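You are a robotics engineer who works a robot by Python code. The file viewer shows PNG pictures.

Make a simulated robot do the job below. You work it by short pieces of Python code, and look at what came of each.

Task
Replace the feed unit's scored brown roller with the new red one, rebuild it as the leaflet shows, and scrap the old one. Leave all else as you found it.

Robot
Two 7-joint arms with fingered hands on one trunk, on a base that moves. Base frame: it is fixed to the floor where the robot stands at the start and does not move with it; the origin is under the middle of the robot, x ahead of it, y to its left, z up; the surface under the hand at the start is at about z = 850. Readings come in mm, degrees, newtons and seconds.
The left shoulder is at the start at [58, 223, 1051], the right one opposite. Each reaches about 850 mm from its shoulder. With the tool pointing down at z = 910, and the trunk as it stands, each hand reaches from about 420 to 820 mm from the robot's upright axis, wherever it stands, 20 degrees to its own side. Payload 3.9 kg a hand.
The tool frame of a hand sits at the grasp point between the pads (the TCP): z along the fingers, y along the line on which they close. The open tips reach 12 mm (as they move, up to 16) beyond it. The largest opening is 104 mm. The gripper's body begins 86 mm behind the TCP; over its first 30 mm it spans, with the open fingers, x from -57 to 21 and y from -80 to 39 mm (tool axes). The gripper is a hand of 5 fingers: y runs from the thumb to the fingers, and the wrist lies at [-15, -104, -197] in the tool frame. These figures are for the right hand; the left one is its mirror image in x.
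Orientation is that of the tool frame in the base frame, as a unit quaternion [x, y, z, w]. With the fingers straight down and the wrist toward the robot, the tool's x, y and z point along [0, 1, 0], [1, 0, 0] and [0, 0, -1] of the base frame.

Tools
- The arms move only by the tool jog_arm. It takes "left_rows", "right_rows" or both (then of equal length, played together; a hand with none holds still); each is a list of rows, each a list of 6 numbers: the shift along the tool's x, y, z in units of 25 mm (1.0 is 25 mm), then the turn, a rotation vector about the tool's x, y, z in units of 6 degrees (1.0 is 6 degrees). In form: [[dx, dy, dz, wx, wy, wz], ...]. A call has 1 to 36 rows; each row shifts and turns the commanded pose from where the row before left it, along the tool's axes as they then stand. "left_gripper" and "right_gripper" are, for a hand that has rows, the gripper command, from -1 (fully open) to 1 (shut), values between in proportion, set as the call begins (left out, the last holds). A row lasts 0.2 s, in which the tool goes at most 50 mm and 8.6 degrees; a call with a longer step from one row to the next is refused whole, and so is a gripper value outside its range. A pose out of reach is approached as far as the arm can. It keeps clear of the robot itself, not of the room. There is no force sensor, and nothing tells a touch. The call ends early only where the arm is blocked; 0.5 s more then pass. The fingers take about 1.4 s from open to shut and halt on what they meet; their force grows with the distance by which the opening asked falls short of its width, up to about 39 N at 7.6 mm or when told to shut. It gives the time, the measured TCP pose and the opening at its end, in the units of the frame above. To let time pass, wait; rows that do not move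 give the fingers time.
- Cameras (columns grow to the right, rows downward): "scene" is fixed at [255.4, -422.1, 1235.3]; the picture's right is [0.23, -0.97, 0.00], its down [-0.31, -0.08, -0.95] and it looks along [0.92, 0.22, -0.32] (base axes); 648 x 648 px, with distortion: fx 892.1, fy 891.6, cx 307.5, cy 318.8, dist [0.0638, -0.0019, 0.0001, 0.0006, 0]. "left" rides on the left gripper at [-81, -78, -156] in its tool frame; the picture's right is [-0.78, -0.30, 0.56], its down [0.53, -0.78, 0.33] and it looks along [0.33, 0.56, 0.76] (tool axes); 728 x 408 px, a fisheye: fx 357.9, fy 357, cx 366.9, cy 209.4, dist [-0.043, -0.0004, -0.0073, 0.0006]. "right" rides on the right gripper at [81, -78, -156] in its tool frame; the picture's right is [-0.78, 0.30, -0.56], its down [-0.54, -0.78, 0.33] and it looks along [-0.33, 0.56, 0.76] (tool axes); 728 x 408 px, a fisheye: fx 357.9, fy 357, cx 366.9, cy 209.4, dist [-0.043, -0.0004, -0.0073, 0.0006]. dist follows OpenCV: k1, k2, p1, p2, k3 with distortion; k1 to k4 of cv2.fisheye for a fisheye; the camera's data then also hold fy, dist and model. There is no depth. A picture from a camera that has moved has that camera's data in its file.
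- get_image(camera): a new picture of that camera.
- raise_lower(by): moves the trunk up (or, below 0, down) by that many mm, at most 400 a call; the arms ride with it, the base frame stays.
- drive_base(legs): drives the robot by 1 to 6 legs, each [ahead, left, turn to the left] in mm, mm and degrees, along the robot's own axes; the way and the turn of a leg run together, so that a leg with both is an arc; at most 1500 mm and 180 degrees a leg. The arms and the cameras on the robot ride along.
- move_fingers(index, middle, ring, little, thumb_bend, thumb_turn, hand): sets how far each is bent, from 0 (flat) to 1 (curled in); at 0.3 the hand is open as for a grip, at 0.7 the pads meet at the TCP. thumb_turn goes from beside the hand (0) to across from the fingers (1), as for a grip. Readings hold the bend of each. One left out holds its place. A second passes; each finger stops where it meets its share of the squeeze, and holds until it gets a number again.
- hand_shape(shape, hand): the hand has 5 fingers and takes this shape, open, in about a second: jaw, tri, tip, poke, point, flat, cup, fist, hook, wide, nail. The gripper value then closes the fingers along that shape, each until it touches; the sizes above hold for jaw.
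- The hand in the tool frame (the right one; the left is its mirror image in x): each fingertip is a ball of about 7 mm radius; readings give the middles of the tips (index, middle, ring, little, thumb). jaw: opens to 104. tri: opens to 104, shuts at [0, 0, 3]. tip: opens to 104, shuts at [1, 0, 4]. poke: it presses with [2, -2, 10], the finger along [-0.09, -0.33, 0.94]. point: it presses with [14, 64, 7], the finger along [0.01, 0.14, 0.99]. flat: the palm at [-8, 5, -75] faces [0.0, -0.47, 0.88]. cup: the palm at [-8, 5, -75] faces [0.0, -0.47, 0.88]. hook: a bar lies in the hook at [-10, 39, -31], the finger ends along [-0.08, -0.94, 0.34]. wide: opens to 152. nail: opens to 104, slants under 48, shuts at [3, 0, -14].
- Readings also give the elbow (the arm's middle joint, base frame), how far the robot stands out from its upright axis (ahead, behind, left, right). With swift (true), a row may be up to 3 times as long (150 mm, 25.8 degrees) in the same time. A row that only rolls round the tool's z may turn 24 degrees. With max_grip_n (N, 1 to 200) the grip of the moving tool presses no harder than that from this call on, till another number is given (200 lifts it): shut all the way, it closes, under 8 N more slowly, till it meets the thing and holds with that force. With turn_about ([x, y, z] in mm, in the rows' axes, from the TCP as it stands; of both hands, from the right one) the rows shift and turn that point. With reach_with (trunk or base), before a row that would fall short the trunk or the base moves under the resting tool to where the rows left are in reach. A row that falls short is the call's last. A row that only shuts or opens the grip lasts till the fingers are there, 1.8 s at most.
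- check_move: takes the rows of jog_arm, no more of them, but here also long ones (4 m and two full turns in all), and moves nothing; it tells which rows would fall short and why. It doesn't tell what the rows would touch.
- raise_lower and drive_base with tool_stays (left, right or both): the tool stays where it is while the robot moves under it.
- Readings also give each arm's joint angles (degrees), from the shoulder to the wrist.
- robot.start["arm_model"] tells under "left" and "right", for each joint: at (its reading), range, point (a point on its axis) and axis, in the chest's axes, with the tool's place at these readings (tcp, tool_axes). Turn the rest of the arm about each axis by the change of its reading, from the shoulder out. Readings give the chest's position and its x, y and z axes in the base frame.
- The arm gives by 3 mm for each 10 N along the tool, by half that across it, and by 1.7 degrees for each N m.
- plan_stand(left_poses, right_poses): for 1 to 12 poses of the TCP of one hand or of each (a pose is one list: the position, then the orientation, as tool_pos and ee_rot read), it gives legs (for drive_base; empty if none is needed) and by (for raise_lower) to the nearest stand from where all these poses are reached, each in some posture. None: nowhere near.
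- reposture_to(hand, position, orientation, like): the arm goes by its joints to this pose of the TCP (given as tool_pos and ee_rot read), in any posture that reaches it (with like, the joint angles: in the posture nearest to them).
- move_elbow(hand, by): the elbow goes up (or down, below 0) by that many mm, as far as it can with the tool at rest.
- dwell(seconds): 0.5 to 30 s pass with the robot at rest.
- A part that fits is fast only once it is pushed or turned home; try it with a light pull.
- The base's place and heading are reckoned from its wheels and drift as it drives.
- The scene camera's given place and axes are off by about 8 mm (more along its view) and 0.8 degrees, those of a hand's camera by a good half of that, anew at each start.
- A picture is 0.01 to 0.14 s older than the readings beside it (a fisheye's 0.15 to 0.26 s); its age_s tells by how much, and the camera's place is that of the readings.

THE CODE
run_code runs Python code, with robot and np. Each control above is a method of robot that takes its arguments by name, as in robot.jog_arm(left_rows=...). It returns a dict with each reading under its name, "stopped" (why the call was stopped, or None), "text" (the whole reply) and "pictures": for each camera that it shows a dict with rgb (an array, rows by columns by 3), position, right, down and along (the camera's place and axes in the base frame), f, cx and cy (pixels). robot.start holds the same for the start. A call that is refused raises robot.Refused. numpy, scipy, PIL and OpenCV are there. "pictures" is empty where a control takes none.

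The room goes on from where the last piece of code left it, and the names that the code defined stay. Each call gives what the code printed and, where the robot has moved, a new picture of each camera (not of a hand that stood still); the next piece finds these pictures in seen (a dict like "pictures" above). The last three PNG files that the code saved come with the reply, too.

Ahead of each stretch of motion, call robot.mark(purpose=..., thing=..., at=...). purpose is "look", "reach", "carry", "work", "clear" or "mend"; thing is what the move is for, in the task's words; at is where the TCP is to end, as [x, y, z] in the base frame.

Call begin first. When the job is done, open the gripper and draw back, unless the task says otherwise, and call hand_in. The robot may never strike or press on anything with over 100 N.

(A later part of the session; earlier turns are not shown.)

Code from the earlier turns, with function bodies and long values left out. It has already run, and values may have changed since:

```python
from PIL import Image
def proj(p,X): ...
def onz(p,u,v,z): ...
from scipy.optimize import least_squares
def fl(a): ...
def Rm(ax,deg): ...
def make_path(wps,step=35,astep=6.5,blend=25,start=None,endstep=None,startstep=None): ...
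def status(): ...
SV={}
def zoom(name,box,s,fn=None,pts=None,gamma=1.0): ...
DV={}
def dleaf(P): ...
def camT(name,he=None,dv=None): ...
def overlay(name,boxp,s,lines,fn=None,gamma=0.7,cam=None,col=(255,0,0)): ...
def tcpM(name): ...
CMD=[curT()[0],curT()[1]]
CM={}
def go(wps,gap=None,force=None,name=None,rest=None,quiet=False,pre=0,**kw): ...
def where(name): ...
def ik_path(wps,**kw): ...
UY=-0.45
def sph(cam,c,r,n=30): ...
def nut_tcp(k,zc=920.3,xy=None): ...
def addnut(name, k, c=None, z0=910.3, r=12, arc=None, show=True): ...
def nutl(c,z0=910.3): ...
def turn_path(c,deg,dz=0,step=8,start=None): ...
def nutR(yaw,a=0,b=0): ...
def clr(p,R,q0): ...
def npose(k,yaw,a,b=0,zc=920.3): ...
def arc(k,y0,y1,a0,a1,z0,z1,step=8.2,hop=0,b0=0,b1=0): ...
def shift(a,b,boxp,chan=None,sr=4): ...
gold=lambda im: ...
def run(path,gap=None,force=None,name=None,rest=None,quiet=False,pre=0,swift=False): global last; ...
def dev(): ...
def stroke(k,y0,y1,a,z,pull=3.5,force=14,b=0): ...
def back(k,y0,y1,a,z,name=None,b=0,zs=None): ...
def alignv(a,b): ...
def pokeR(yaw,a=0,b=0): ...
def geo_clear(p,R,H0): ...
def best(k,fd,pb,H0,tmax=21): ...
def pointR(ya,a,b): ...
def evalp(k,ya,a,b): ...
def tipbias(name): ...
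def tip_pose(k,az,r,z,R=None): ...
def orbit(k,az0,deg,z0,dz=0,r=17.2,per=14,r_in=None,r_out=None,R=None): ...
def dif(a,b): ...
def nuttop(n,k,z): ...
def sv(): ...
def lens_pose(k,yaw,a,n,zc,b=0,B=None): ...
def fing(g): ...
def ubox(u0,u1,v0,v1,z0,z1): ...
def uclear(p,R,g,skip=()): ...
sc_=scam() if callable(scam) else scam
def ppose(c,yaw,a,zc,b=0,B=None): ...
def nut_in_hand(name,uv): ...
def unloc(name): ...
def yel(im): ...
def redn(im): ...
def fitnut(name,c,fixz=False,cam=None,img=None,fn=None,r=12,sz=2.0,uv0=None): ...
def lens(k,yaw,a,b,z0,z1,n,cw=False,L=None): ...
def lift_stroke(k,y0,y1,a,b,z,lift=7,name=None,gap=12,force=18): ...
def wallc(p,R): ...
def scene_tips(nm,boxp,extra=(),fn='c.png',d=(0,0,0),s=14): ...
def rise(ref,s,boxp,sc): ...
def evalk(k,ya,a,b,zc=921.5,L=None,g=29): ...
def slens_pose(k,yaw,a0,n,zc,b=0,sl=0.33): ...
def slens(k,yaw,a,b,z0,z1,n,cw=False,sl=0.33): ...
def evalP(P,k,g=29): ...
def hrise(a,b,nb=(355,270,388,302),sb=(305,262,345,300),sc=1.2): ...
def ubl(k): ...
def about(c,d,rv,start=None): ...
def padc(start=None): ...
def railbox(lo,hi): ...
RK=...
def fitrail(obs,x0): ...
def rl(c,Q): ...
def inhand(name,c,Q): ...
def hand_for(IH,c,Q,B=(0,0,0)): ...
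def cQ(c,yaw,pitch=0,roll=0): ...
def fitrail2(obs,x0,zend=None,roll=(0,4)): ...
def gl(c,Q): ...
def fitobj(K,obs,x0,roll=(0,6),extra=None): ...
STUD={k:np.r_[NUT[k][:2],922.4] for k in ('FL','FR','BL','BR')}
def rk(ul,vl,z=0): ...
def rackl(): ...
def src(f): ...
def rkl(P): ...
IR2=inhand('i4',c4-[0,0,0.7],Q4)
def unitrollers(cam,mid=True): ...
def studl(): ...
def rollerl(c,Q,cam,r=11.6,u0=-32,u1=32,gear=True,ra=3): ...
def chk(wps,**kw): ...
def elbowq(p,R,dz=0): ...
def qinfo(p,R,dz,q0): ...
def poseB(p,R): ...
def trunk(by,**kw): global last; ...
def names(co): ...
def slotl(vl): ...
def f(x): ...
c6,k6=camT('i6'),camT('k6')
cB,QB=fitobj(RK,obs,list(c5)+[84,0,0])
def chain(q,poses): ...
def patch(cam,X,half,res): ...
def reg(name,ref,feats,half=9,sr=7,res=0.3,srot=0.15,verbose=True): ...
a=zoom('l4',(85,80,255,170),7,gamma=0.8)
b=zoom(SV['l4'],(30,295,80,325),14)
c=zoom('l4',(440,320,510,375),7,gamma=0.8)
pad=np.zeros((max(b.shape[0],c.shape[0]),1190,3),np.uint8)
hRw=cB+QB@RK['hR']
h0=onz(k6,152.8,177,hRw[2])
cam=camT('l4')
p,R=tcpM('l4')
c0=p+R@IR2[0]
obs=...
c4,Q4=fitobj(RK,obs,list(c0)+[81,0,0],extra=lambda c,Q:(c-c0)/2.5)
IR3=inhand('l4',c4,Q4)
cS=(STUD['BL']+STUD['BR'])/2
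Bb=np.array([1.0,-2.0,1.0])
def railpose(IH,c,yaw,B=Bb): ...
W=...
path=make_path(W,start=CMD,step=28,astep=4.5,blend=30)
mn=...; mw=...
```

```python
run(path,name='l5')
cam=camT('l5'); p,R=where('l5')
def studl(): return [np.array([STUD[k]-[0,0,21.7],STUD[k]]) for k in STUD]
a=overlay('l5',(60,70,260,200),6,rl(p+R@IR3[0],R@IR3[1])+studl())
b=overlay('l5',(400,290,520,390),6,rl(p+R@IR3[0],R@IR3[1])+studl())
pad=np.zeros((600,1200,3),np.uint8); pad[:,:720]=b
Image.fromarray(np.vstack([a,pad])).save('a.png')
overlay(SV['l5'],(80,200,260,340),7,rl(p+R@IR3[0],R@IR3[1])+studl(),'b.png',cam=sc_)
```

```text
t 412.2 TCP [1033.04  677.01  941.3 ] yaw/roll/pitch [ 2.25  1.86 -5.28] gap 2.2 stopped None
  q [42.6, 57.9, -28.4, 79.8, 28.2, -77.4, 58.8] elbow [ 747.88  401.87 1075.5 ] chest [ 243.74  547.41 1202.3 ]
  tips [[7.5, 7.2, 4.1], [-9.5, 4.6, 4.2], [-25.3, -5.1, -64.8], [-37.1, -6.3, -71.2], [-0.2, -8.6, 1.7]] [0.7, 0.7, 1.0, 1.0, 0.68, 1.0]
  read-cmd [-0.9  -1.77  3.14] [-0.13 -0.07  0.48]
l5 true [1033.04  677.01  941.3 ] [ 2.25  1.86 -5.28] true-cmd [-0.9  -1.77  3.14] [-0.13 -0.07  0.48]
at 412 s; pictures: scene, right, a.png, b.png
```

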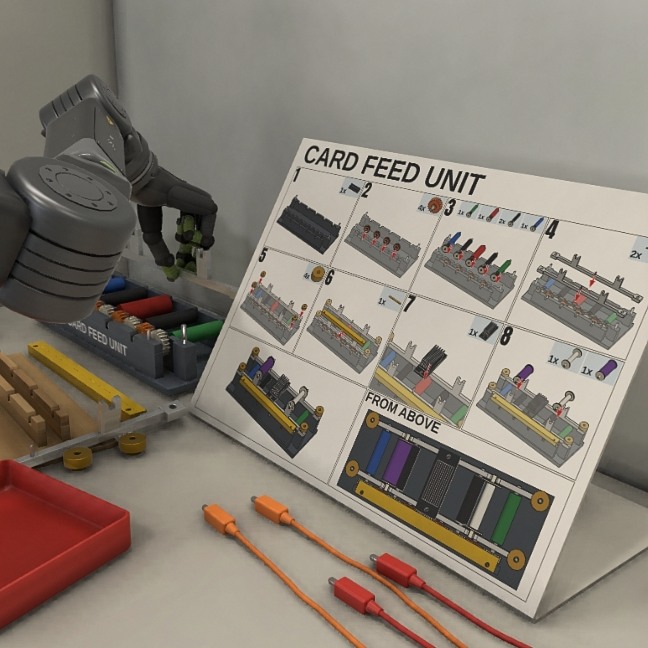

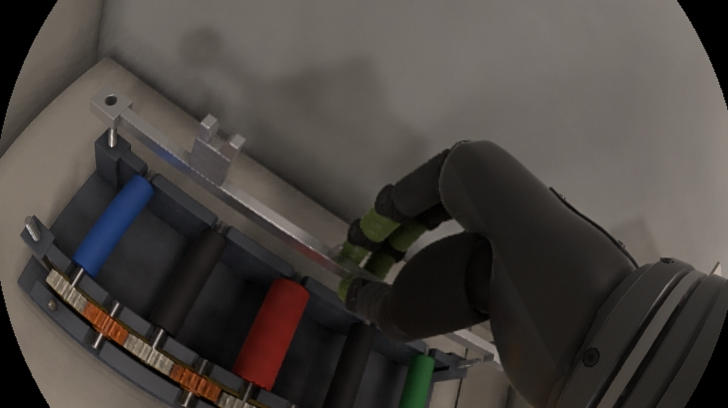

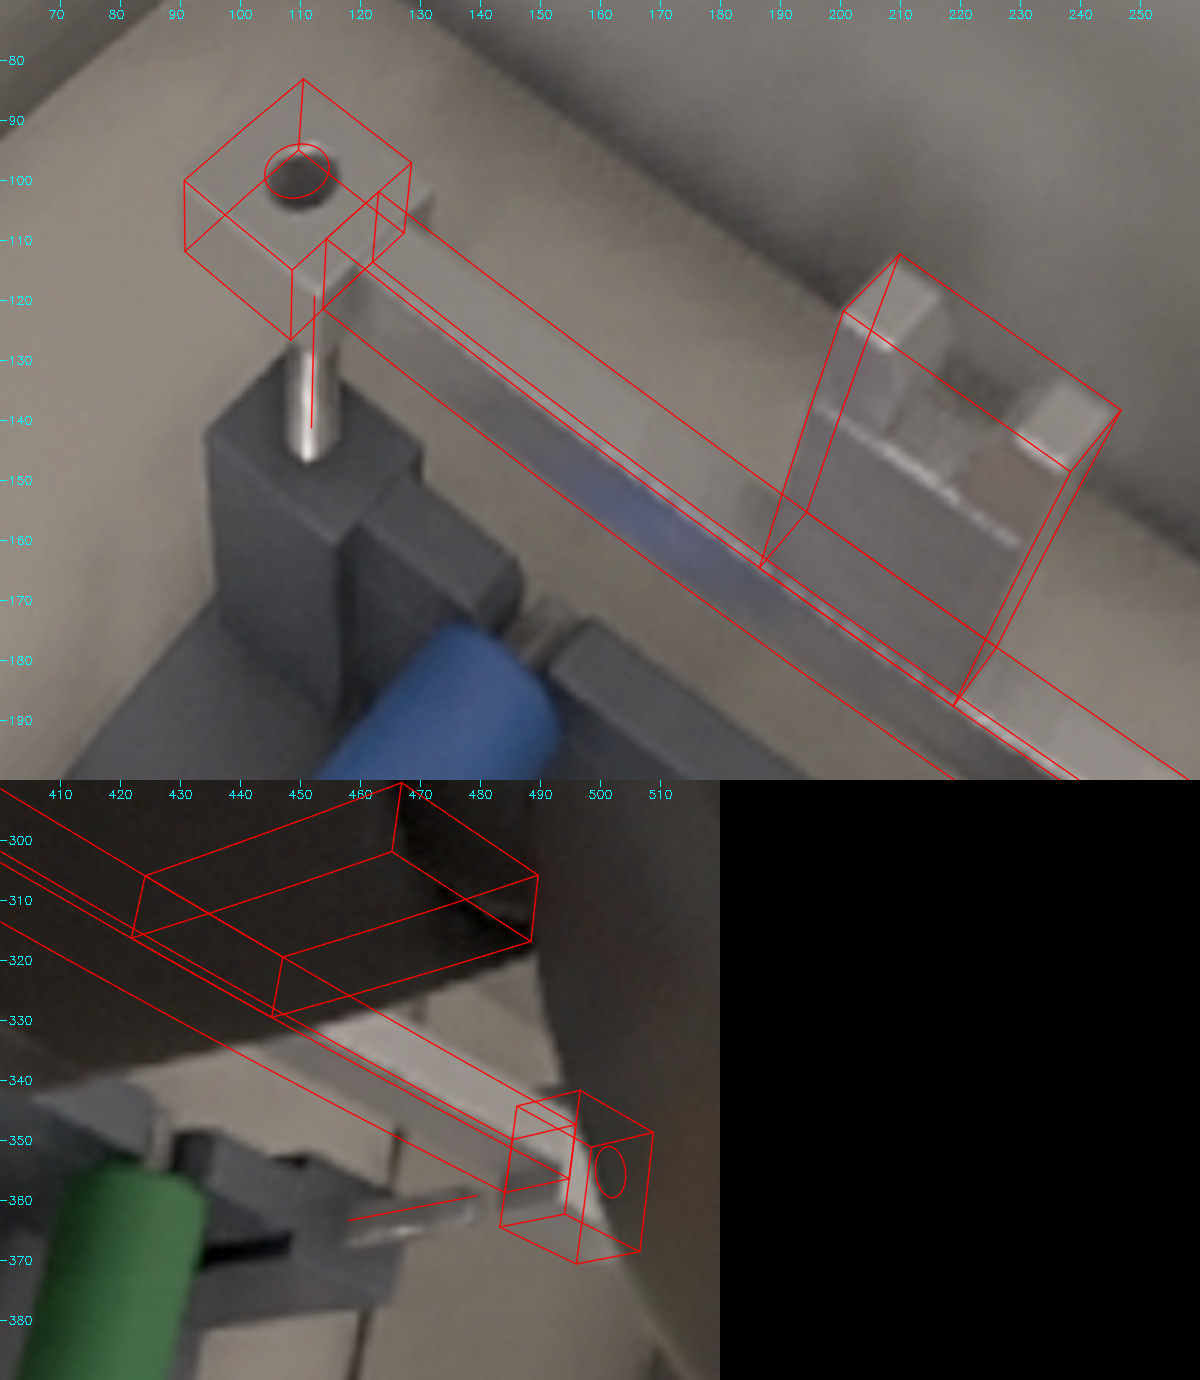

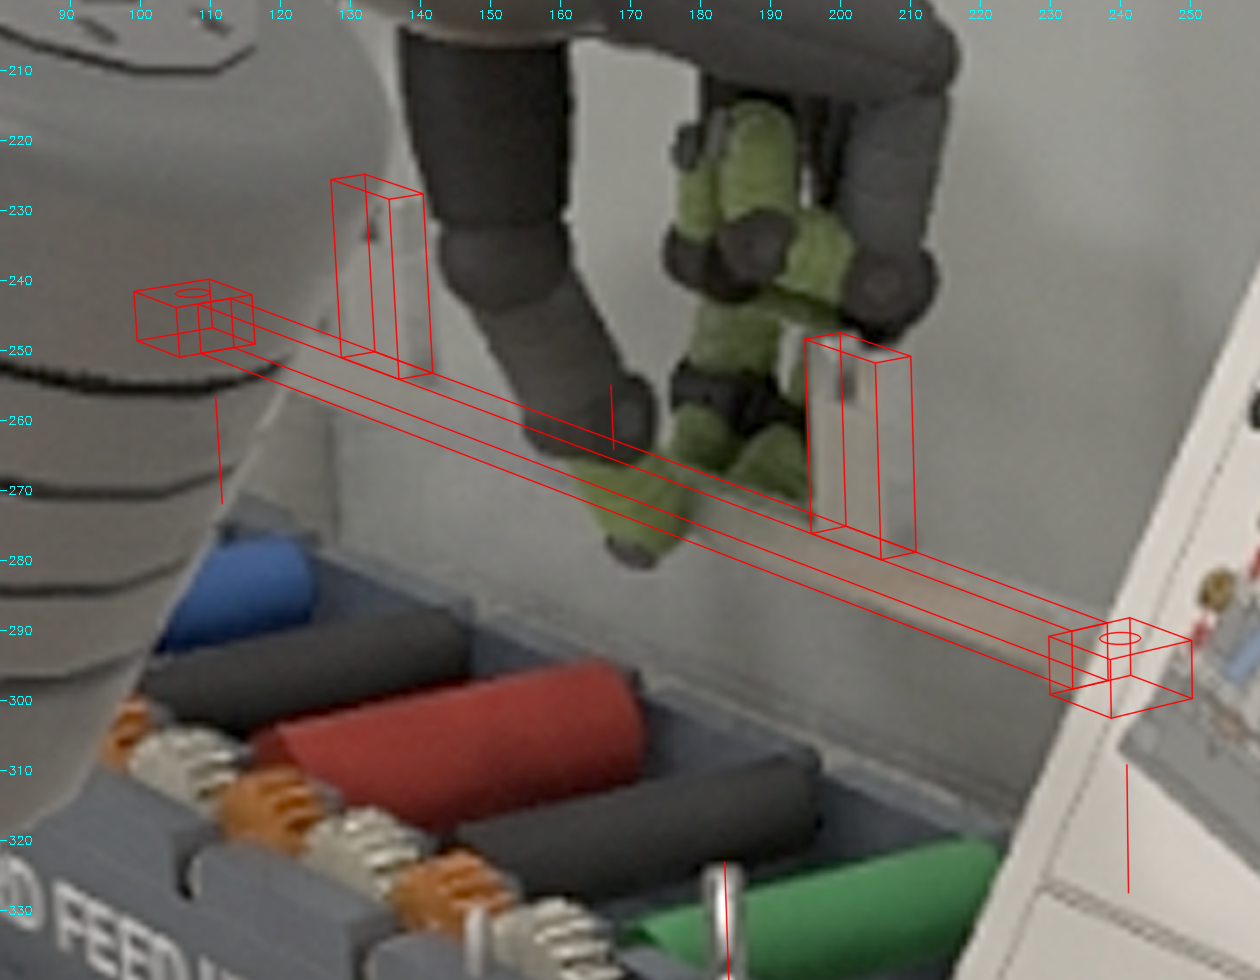

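```python
a=zoom('l5',(80,80,160,165),10,gamma=0.7); b=zoom('l5',(440,325,510,385),12,gamma=0.7)
pad=np.zeros((850,840,3),np.uint8); pad[:720]=b
c=zoom('i3',(80,80,160,165),10,gamma=0.7); d_=zoom('i3',(440,325,510,385),12,gamma=0.7)
pad2=np.zeros((850,840,3),np.uint8); pad2[:720]=d_
Image.fromarray(np.vstack([np.hstack([a,pad]),np.hstack([c,pad2])])).save('a.png')
FI3=[(103,147,901),(135,183,900),(78,273,900),(160,335,898),(112,312,898),(93,350,898),(203,365,898),(218,223,898),(421,352,900),(22,228,912)]
d,rv=reg('l5','i3',FI3)
```

```text
reg 10 dv [1.12 0.11 1.15 0.11 0.   0.  ] res px [ 0.1 -0.1  0.1 -0.  -0.1 -0.2 -0.1  0.1 -0.1  0.2  0.1 -0.2  0.1  0.2  0.   0.1 -0.1 -0.3  0.  -0. ]
  ref-now [-2.24 -2.36 -1.51] [-0.2   0.39 -2.46]
at 412 s; pictures: a.png
```

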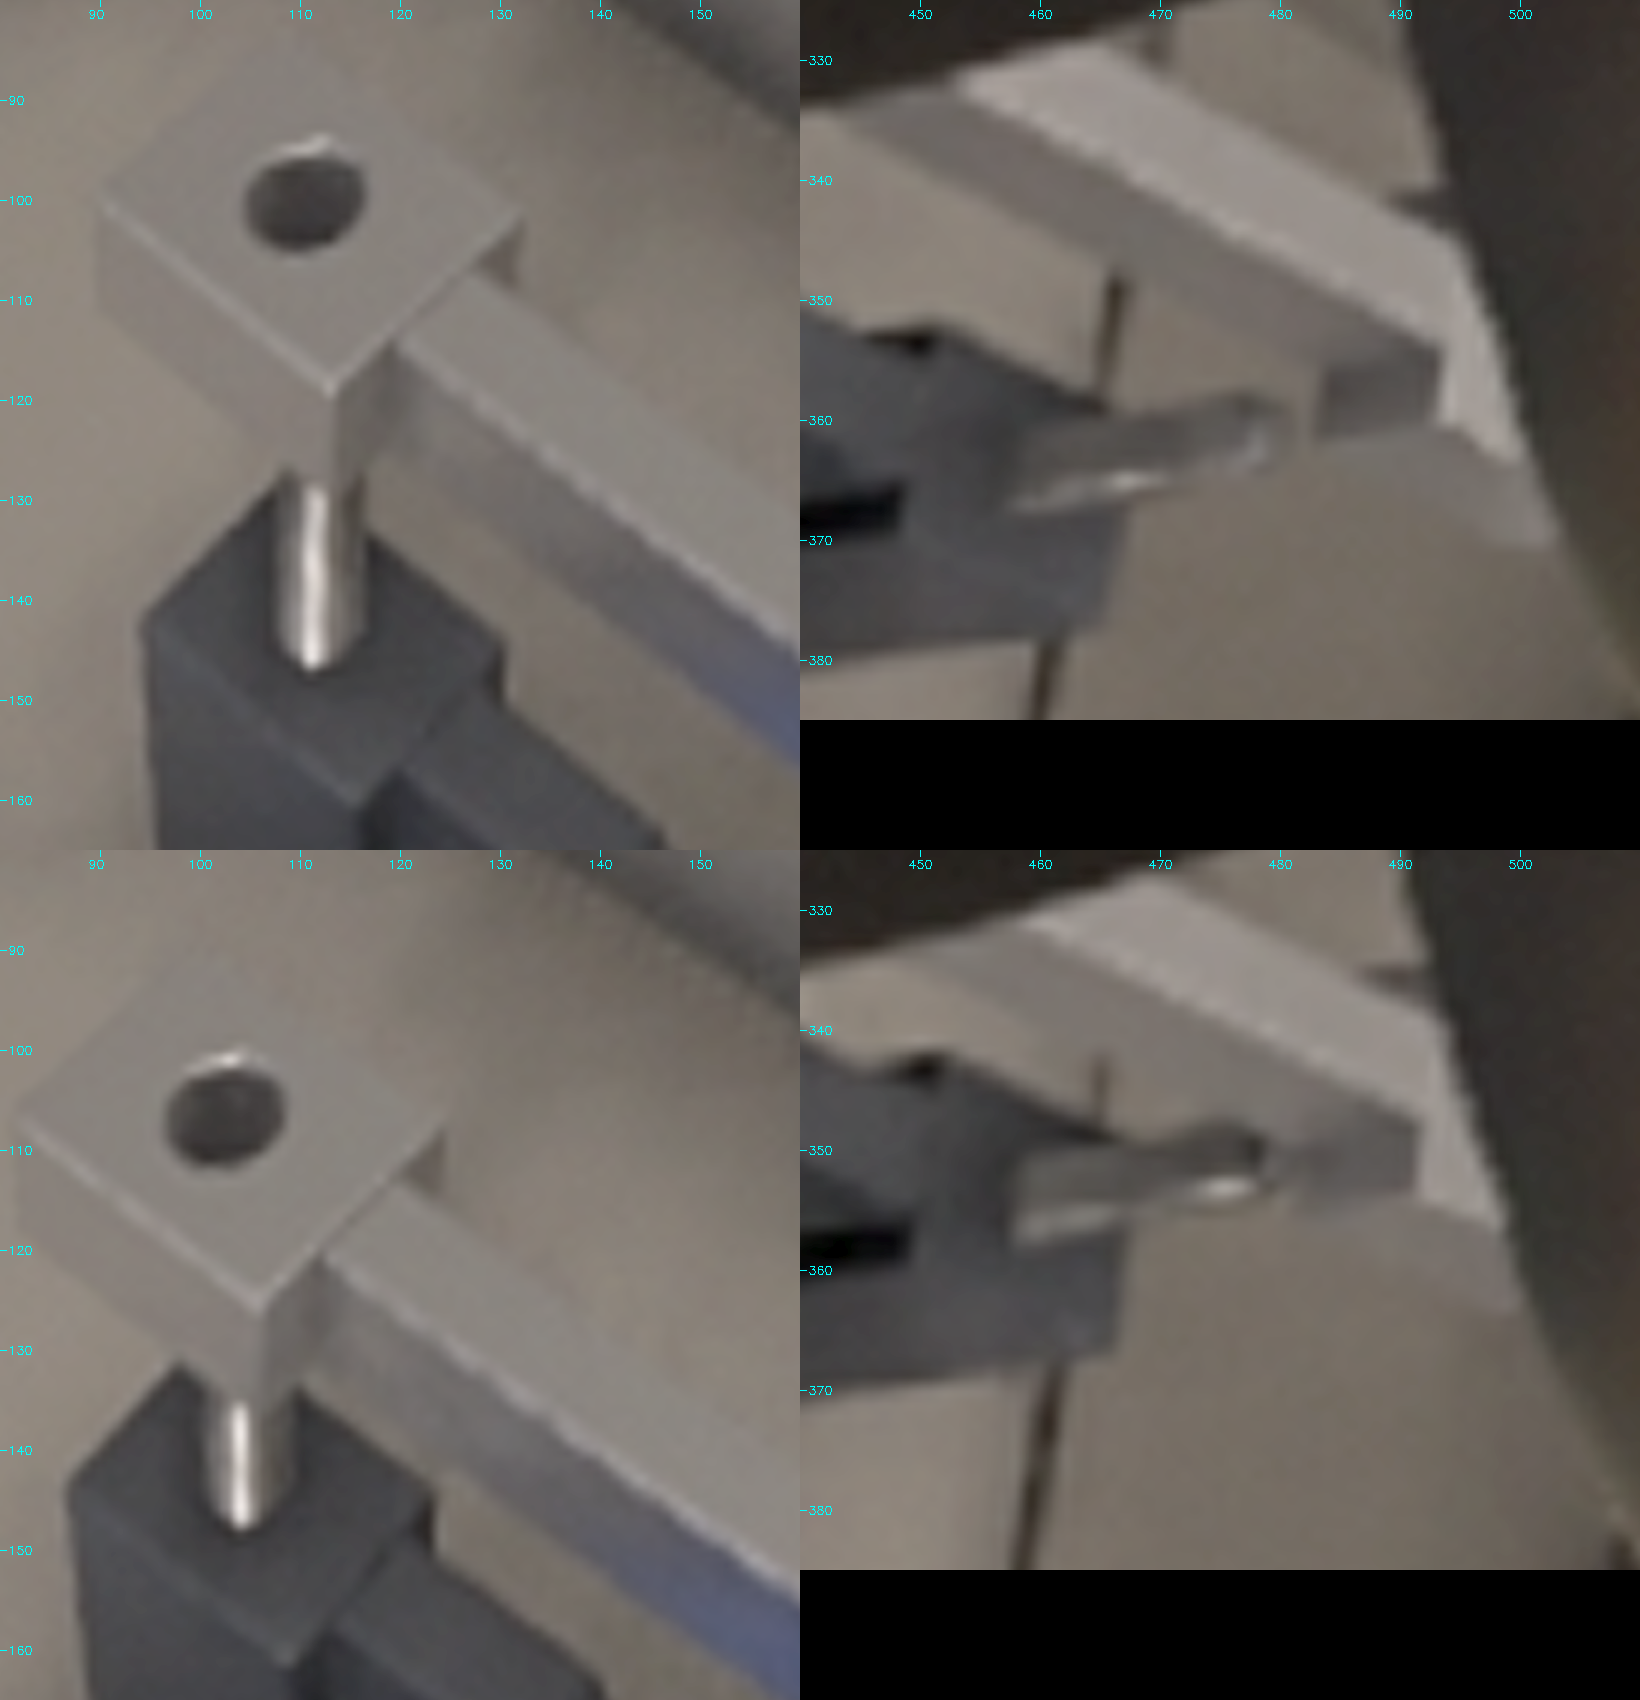

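```python
RK.update({'jR-':[-3.5,-134.3,0],'cRi-b':[-7.5,-134.3,-9.6],'jL-':[-3.5,134.3,0],'cLi-b':[-7.5,134.3,-9.6]})
DV.pop('l5',None)
def studfit(name,obs,zb=900.7):
    # obs: list of (stud,height,px); camera correction so that the stud model fits the picture
    DV.pop(name,None)
    def f(x):
        c=camT(name,dv=x); return np.concatenate([(proj(c,np.r_[STUD[k][:2],z])[0]-uv)/0.5 for k,z,uv in obs]+[x[:3]/1.5,x[3:]/0.25])
    s=least_squares(f,np.zeros(6)); DV[name]=s.x; print('dv',s.x.round(2),(f(s.x)[:2*len(obs)]*0.5).round(1))
studfit('l5',[('BL',900.7,(112.1,143.3)),('BR',900.7,(458,364.7)),('BR',922.4,(480.5,361.2))])
cam=camT('l5'); p,R=tcpM('l5'); c0=p+R@IR3[0]
obs=[(cam,'hL',(110.5,100.2)),(cam,'pL1',(209,121)),(cam,'pL2',(238,141.2)),(cam,'cLi-',(113,119)),(cam,'cLo-',(89.7,100.3)),(cam,'cLi+',(132,102)),(cam,'cRi-',(493.3,360.5)),(cam,'jR-',(493.7,354.3)),(cam,'cRi-b',(482.7,362)),(sc_,'pRb-',(196,276.8))]
c5,Q5=fitobj(RK,obs,list(c0)+[0,0,0],extra=lambda c,Q:(c-c0)/1.5)
print(c0)
for k,s in (('hL','BL'),('hR','BR')): print(k,(c5+Q5@(np.array(RK[k])-[0,0,9.6])-STUD[s]).round(1))
```

```text
dv [ 0.72  0.69  0.15  0.06 -0.05  0.06] [-0.  -0.1  0.5  0.3 -0.5 -0.3]
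centre [1033.2  697.3  942.8] ypr [ 0.06 -0.62 -0.46] res [-0.2  0.3  1.4  1.3 -1.5 -0.6  0.4  0.  -0.3 -0.9 -0.1  0.  -0.1 -0.5  0.2  0.5 -0.3  0.2  0.5 -1.2 -0.1  0.2 -0.3 -0.3]
[1032.83  697.68  943.26]
hL [-2.   0.7  9.3]
hR [ 0.6  0.7 12.4]
at 412 s; pictures: none, as the robot has not moved
```

```python
def moveobj(c,Q,ct,Qt,name):
    # new commanded pose that takes the held thing from (c,Q), as seen in view name, to (ct,Qt)
    p_,R_=tcpM(name); dR=Qt@Q.T; pn=np.array(ct,float)+dR@(p_-c)
    return CM[name][0]+(pn-p_),dR@CM[name][1]
pt,Rt=moveobj(c5,Q5,[cS[0],cS[1],933.3],Rm('z',UY),'l5'); print(pt-CMD[0])
go([(pt,Rt)],step=5,astep=1,endstep=2,name='l6')
cam=camT('l6'); p,R=tcpM('l6')
a=zoom('l6',(80,80,160,165),10,gamma=0.7); b=zoom('l6',(440,325,510,385),12,gamma=0.7)
pad=np.zeros((850,840,3),np.uint8); pad[:720]=b
Image.fromarray(np.hstack([a,pad])).save('a.png')
```

```text
[ 0.61 -0.78 -9.76]
t 413.5 TCP [1036.08  675.1   930.8 ] yaw/roll/pitch [ 1.31  2.48 -4.99] gap 1.0 stopped None
  q [41.5, 57.5, -28.1, 78.6, 27.9, -75.9, 59.7] elbow [ 746.45  403.56 1073.2 ] chest [ 243.8   547.32 1202.3 ]
  tips [[7.5, 7.2, 4.1], [-10.8, 6.3, 4.0], [-25.3, -5.1, -64.8], [-37.1, -6.3, -71.2], [0.6, -8.6, 2.9]] [0.7, 0.7, 1.0, 1.0, 0.68, 1.0]
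  read-cmd [ 1.52 -2.9   2.4 ] [-0.04 -0.2   0.11]
at 414 s; pictures: scene, right, a.png
```

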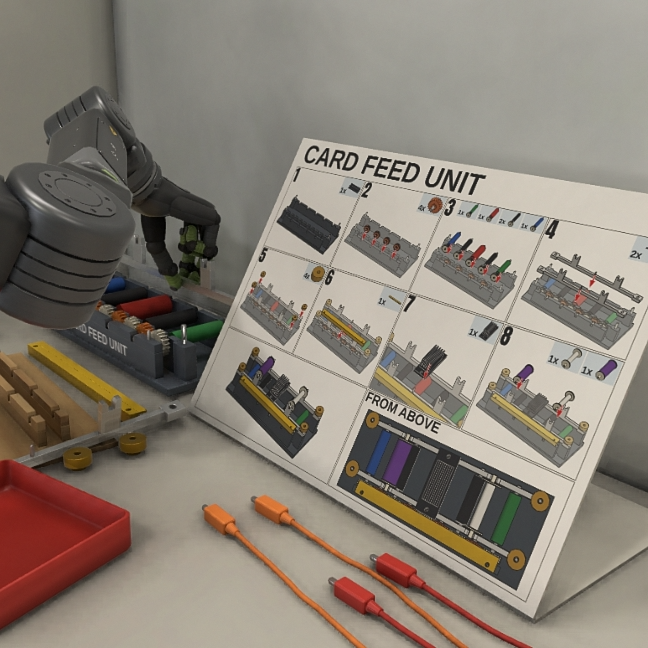

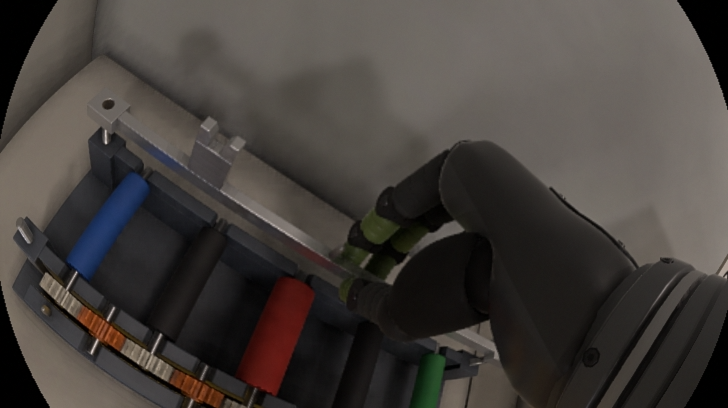

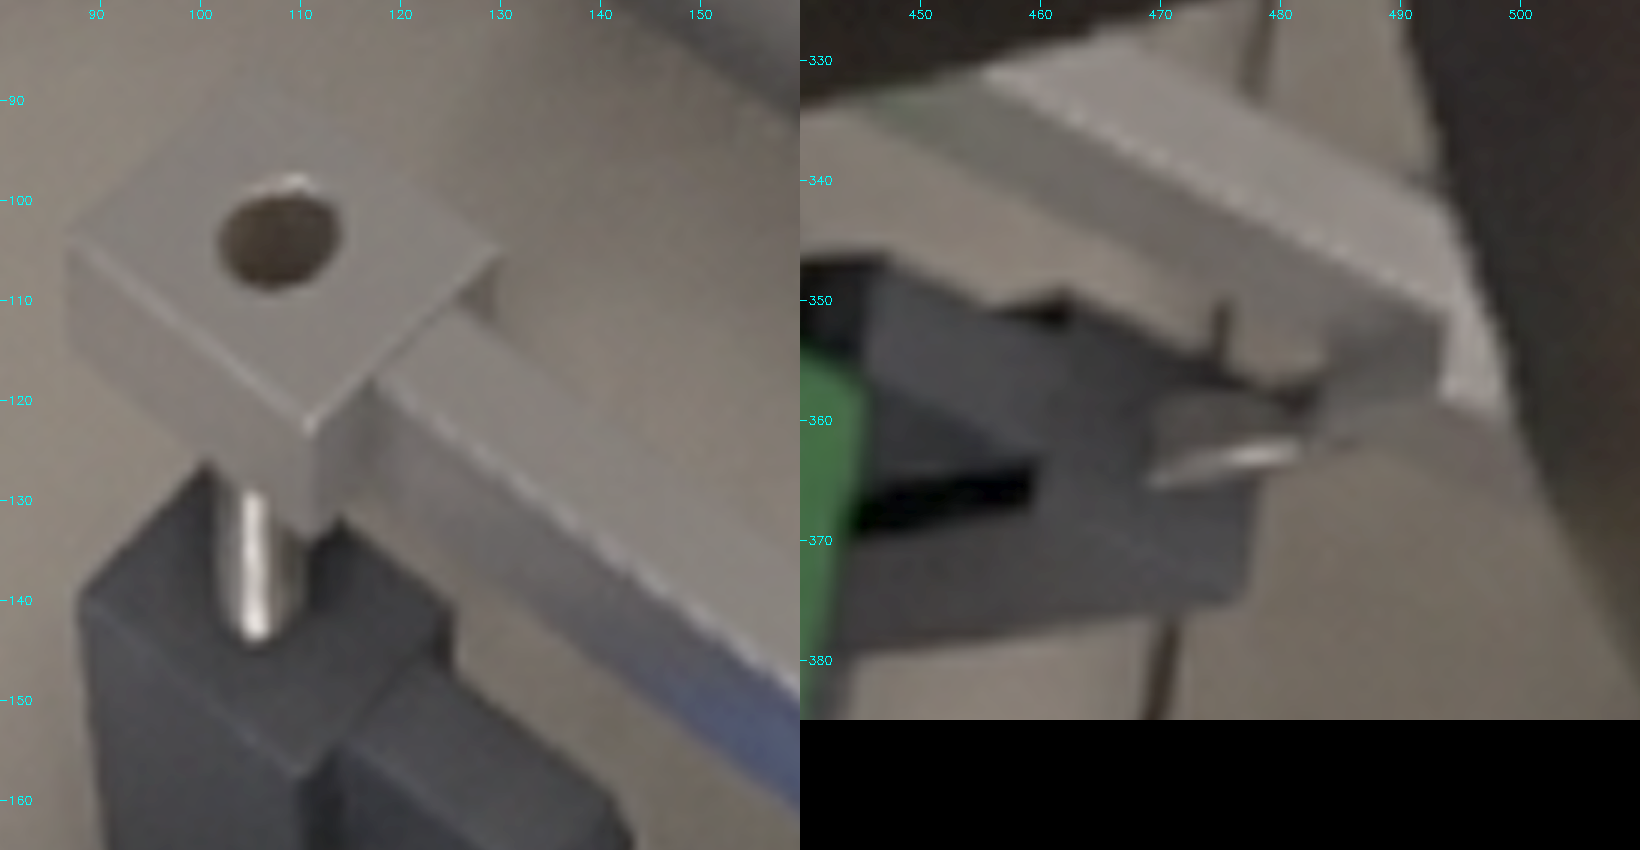

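```python
studfit('l6',[('BL',900.7,(106,140.5)),('BR',900.7,(469.6,362.2))])
cam=camT('l6'); p,R=tcpM('l6'); c0=p+R@inhand('l5',c5,Q5)[0]
zoom('l6',(190,110,255,160),10,'b.png',gamma=0.8)
obs=[(cam,'hL',(108,104)),(cam,'cLi-',(111,122.8)),(cam,'cLo-',(86.8,104)),(cam,'cLi+',(130,105.8)),(cam,'cRi-',(493.3,358)),(cam,'jR-',(493.7,351.6)),(cam,'cLi-b',(111,134.3))]
c6_,Q6=fitobj(RK,obs,list(c0)+[0,0,0],roll=(0,1),extra=lambda c,Q:np.r_[(c-c0)/1.0])
print(c0)
for k,s in (('hL','BL'),('hR','BR')): print(k,(c6_+Q6@(np.array(RK[k])-[0,0,9.6])-STUD[s]).round(1))
overlay(SV['l6'],(110,210,250,320),9,rl(c6_,Q6)+studl(),'a.png',cam=sc_)
```

```text
dv [ 0.17  1.13  0.59  0.2  -0.04 -0.09] [-0.  -0.1 -0.   0.1]
centre [1035.9  695.7  932.2] ypr [-0.08  0.14  0.  ] res [-0.2  0.3  0.3  0.1  0.  -0.5 -0.6 -0.3  0.  -0.5  0.3  0.6  0.2  0.   0.   0.  -0.2 -0.7]
[1035.84  695.93  932.89]
hL [ 0.9 -0.8  0.6]
hR [ 2.8 -0.8 -0.1]
at 414 s; pictures: b.png, a.png
```

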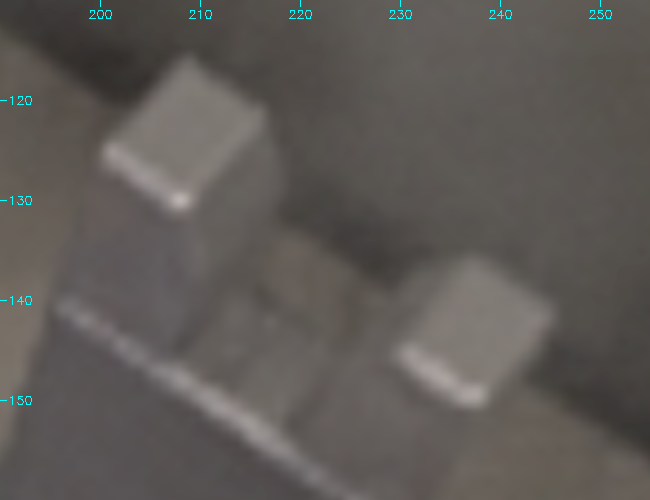

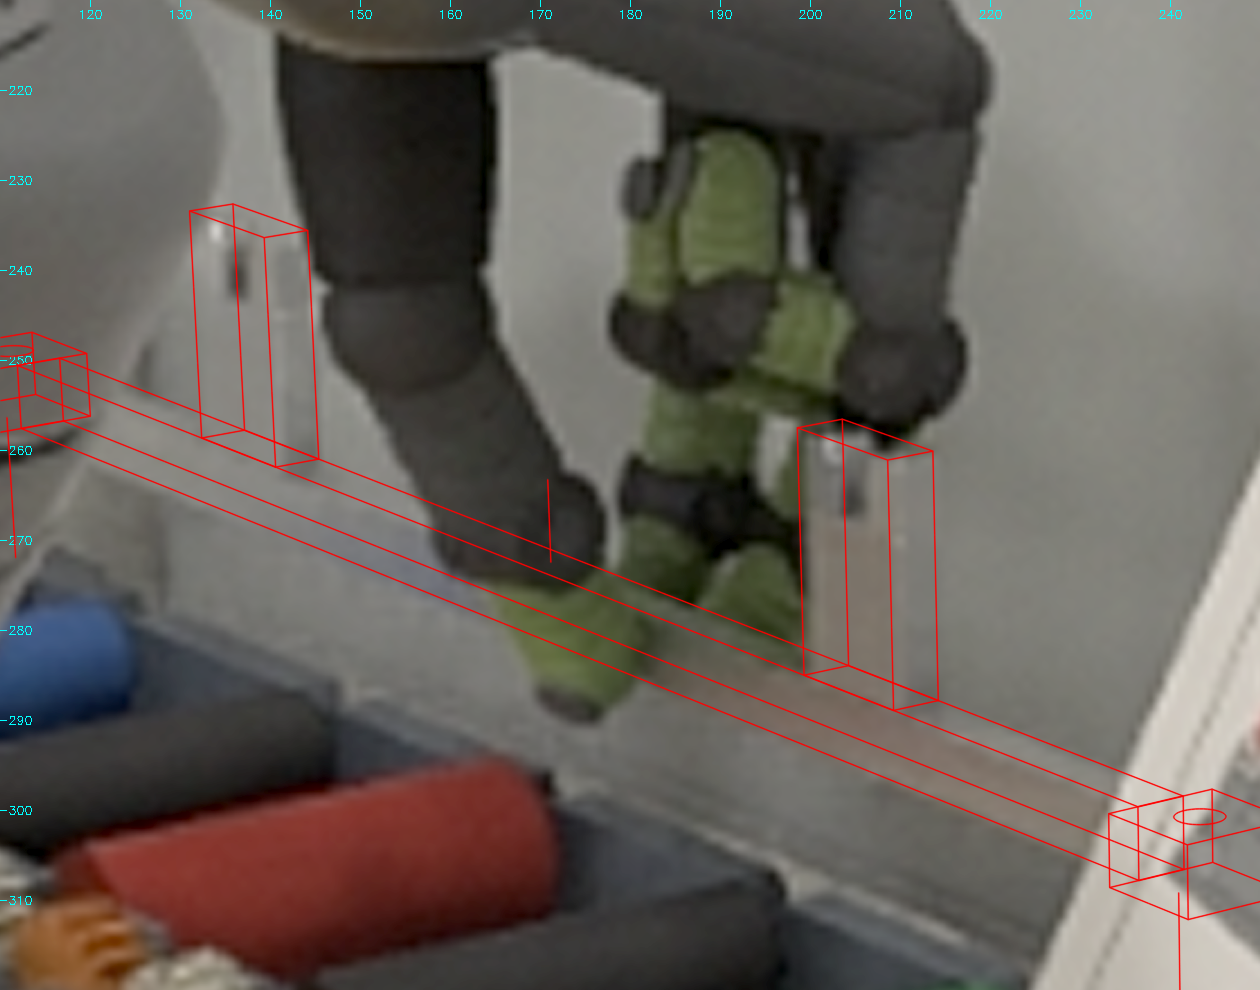

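```python
pt,Rt=moveobj(c6_,Q6,[cS[0],cS[1],c6_[2]],Rm('z',UY),'l6'); print(pt-CMD[0])
run([(pt+[0,0,dz],Rt) for dz in (0.3,0,-1,-2.5,-4.5,-7)],name='l7')
a=zoom('l7',(80,80,160,165),10,gamma=0.7); b=zoom('l7',(440,325,510,385),12,gamma=0.7)
pad=np.zeros((850,840,3),np.uint8); pad[:720]=b
Image.fromarray(np.hstack([a,pad])).save('a.png')
IR4=inhand('l6',c6_,Q6); p,R=tcpM('l7')
overlay(SV['l7'],(110,210,250,320),9,rl(p+R@IR4[0],R@IR4[1])+studl(),'b.png',cam=sc_)
```

```text
[-2.    0.78  0.05]
t 415.2 TCP [1034.81  677.27  923.2 ] yaw/roll/pitch [ 0.95  2.52 -4.9 ] gap 1.0 stopped None
  q [41.2, 56.9, -28.3, 78.3, 27.2, -75.8, 60.5] elbow [ 745.83  405.32 1067.1 ] chest [ 243.72  547.27 1202.3 ]
  tips [[7.5, 7.2, 4.1], [-10.8, 6.3, 4.0], [-25.3, -5.1, -64.8], [-37.1, -6.3, -71.2], [0.6, -8.6, 2.9]] [0.7, 0.7, 1.0, 1.0, 0.68, 1.0]
  read-cmd [ 2.25 -1.51  1.75] [ 0.16 -0.09  0.13]
at 415 s; pictures: scene, right, a.png, b.png
```

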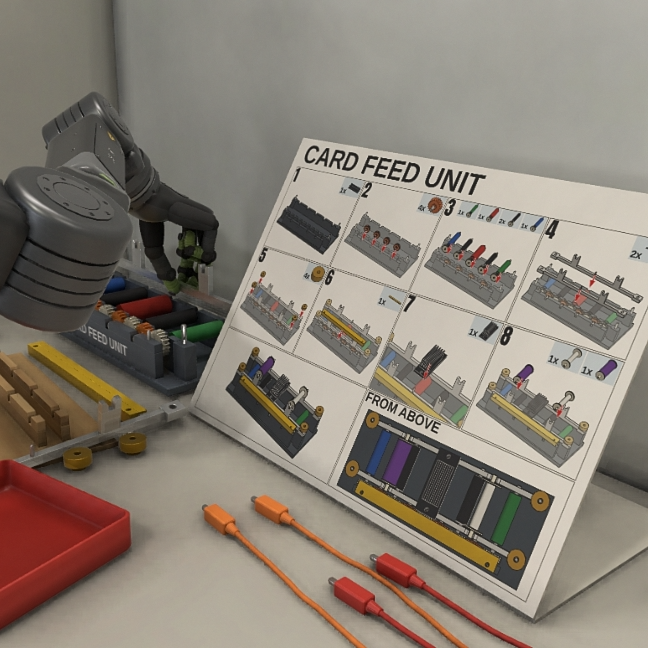

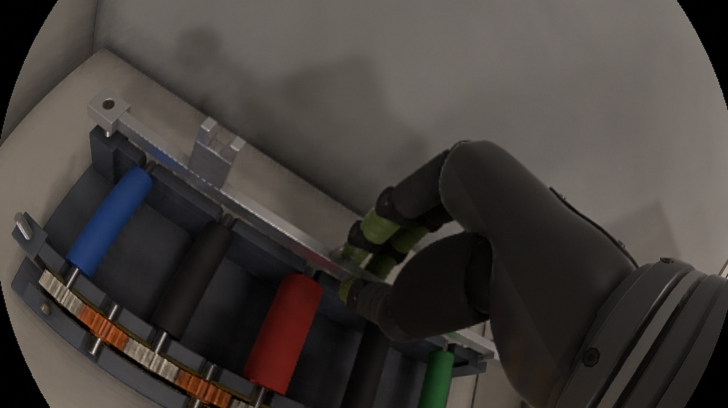

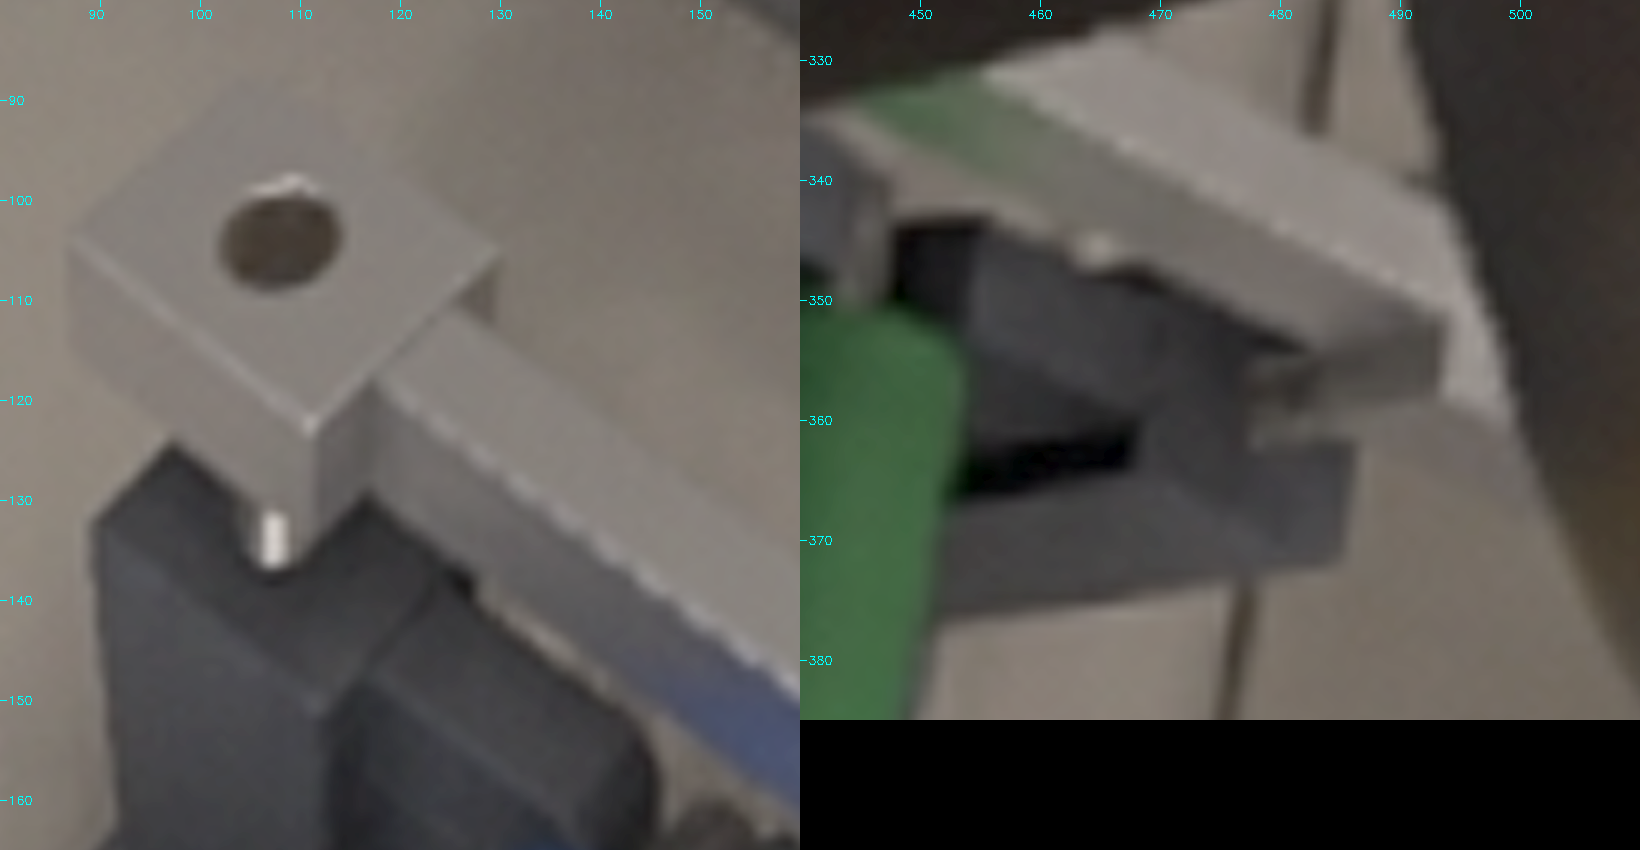

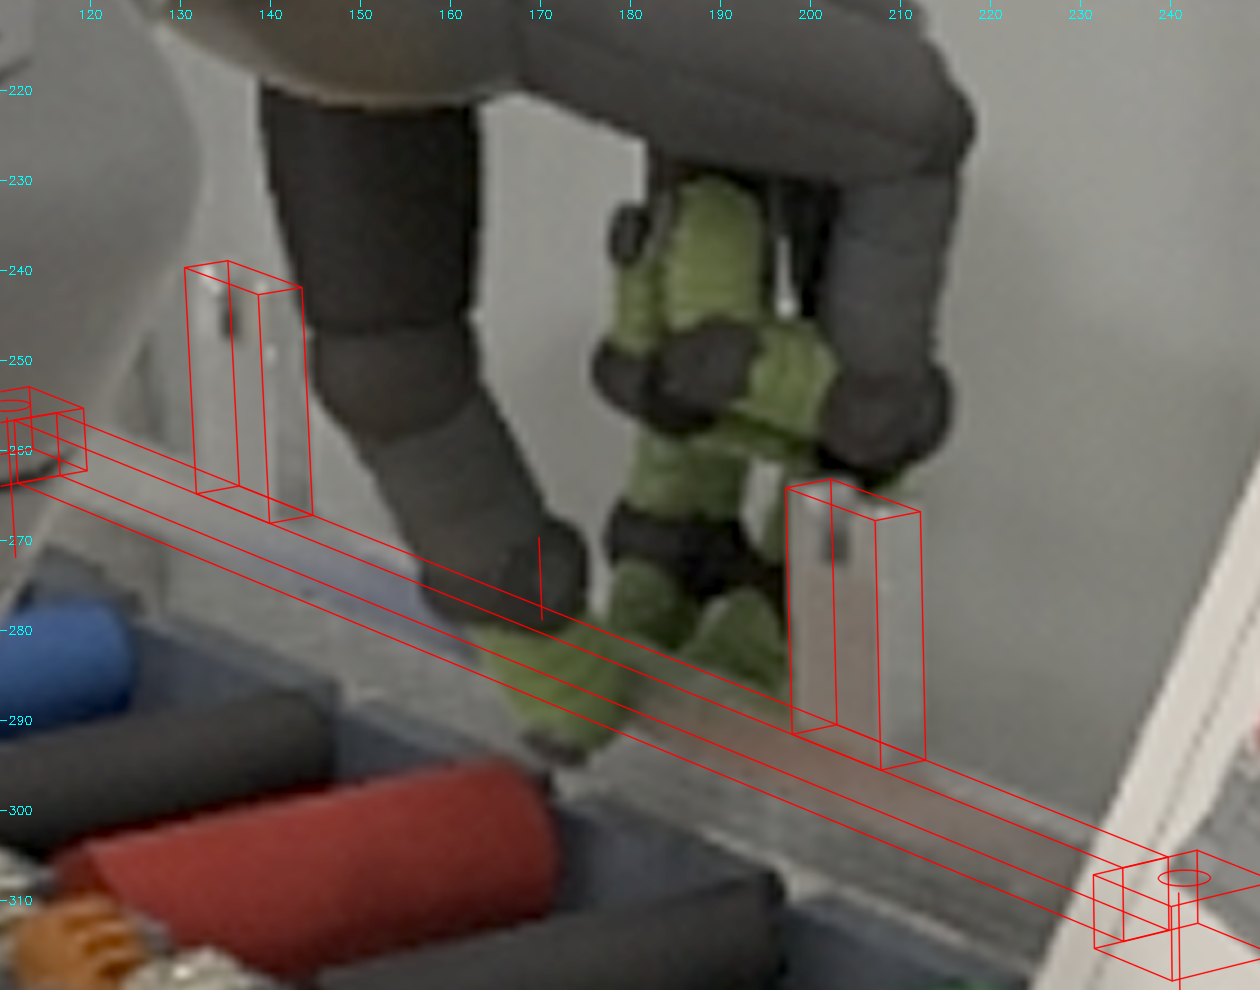

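```python
z0=CMD[0].copy()
run([(z0+[0,0,dz],CMD[1]) for dz in (-3.5,-7.5,-11,-13.2,-14.5)],name='l8',quiet=True)
a=zoom('l8',(80,75,160,160),10,gamma=0.7); b=zoom('l8',(440,325,510,385),12,gamma=0.7)
pad=np.zeros((850,840,3),np.uint8); pad[:720]=b
Image.fromarray(np.hstack([a,pad])).save('a.png')
a=zoom(SV['l8'],(110,230,250,330),7); b=zoom(SV['i1'],(110,230,250,330),7)
Image.fromarray(np.vstack([a,b])).save('b.png'); status()
```

```text
t 416.7 TCP [1034.54  675.74  908.8 ] yaw/roll/pitch [ 0.95  2.52 -4.9 ] gap 2.5 stopped None
  q [39.7, 56.6, -28.3, 77.7, 26.5, -74.1, 61.3] elbow [ 742.82  404.93 1066.3 ] chest [ 243.74  547.41 1202.3 ]
  tips [[10.1, 6.2, 3.4], [-10.8, 6.3, 4.0], [-25.3, -5.1, -64.8], [-37.1, -6.3, -71.2], [-0.3, -10.0, 2.4]] [0.7, 0.7, 1.0, 1.0, 0.68, 1.0]
at 417 s; pictures: scene, right, a.png, b.png
```

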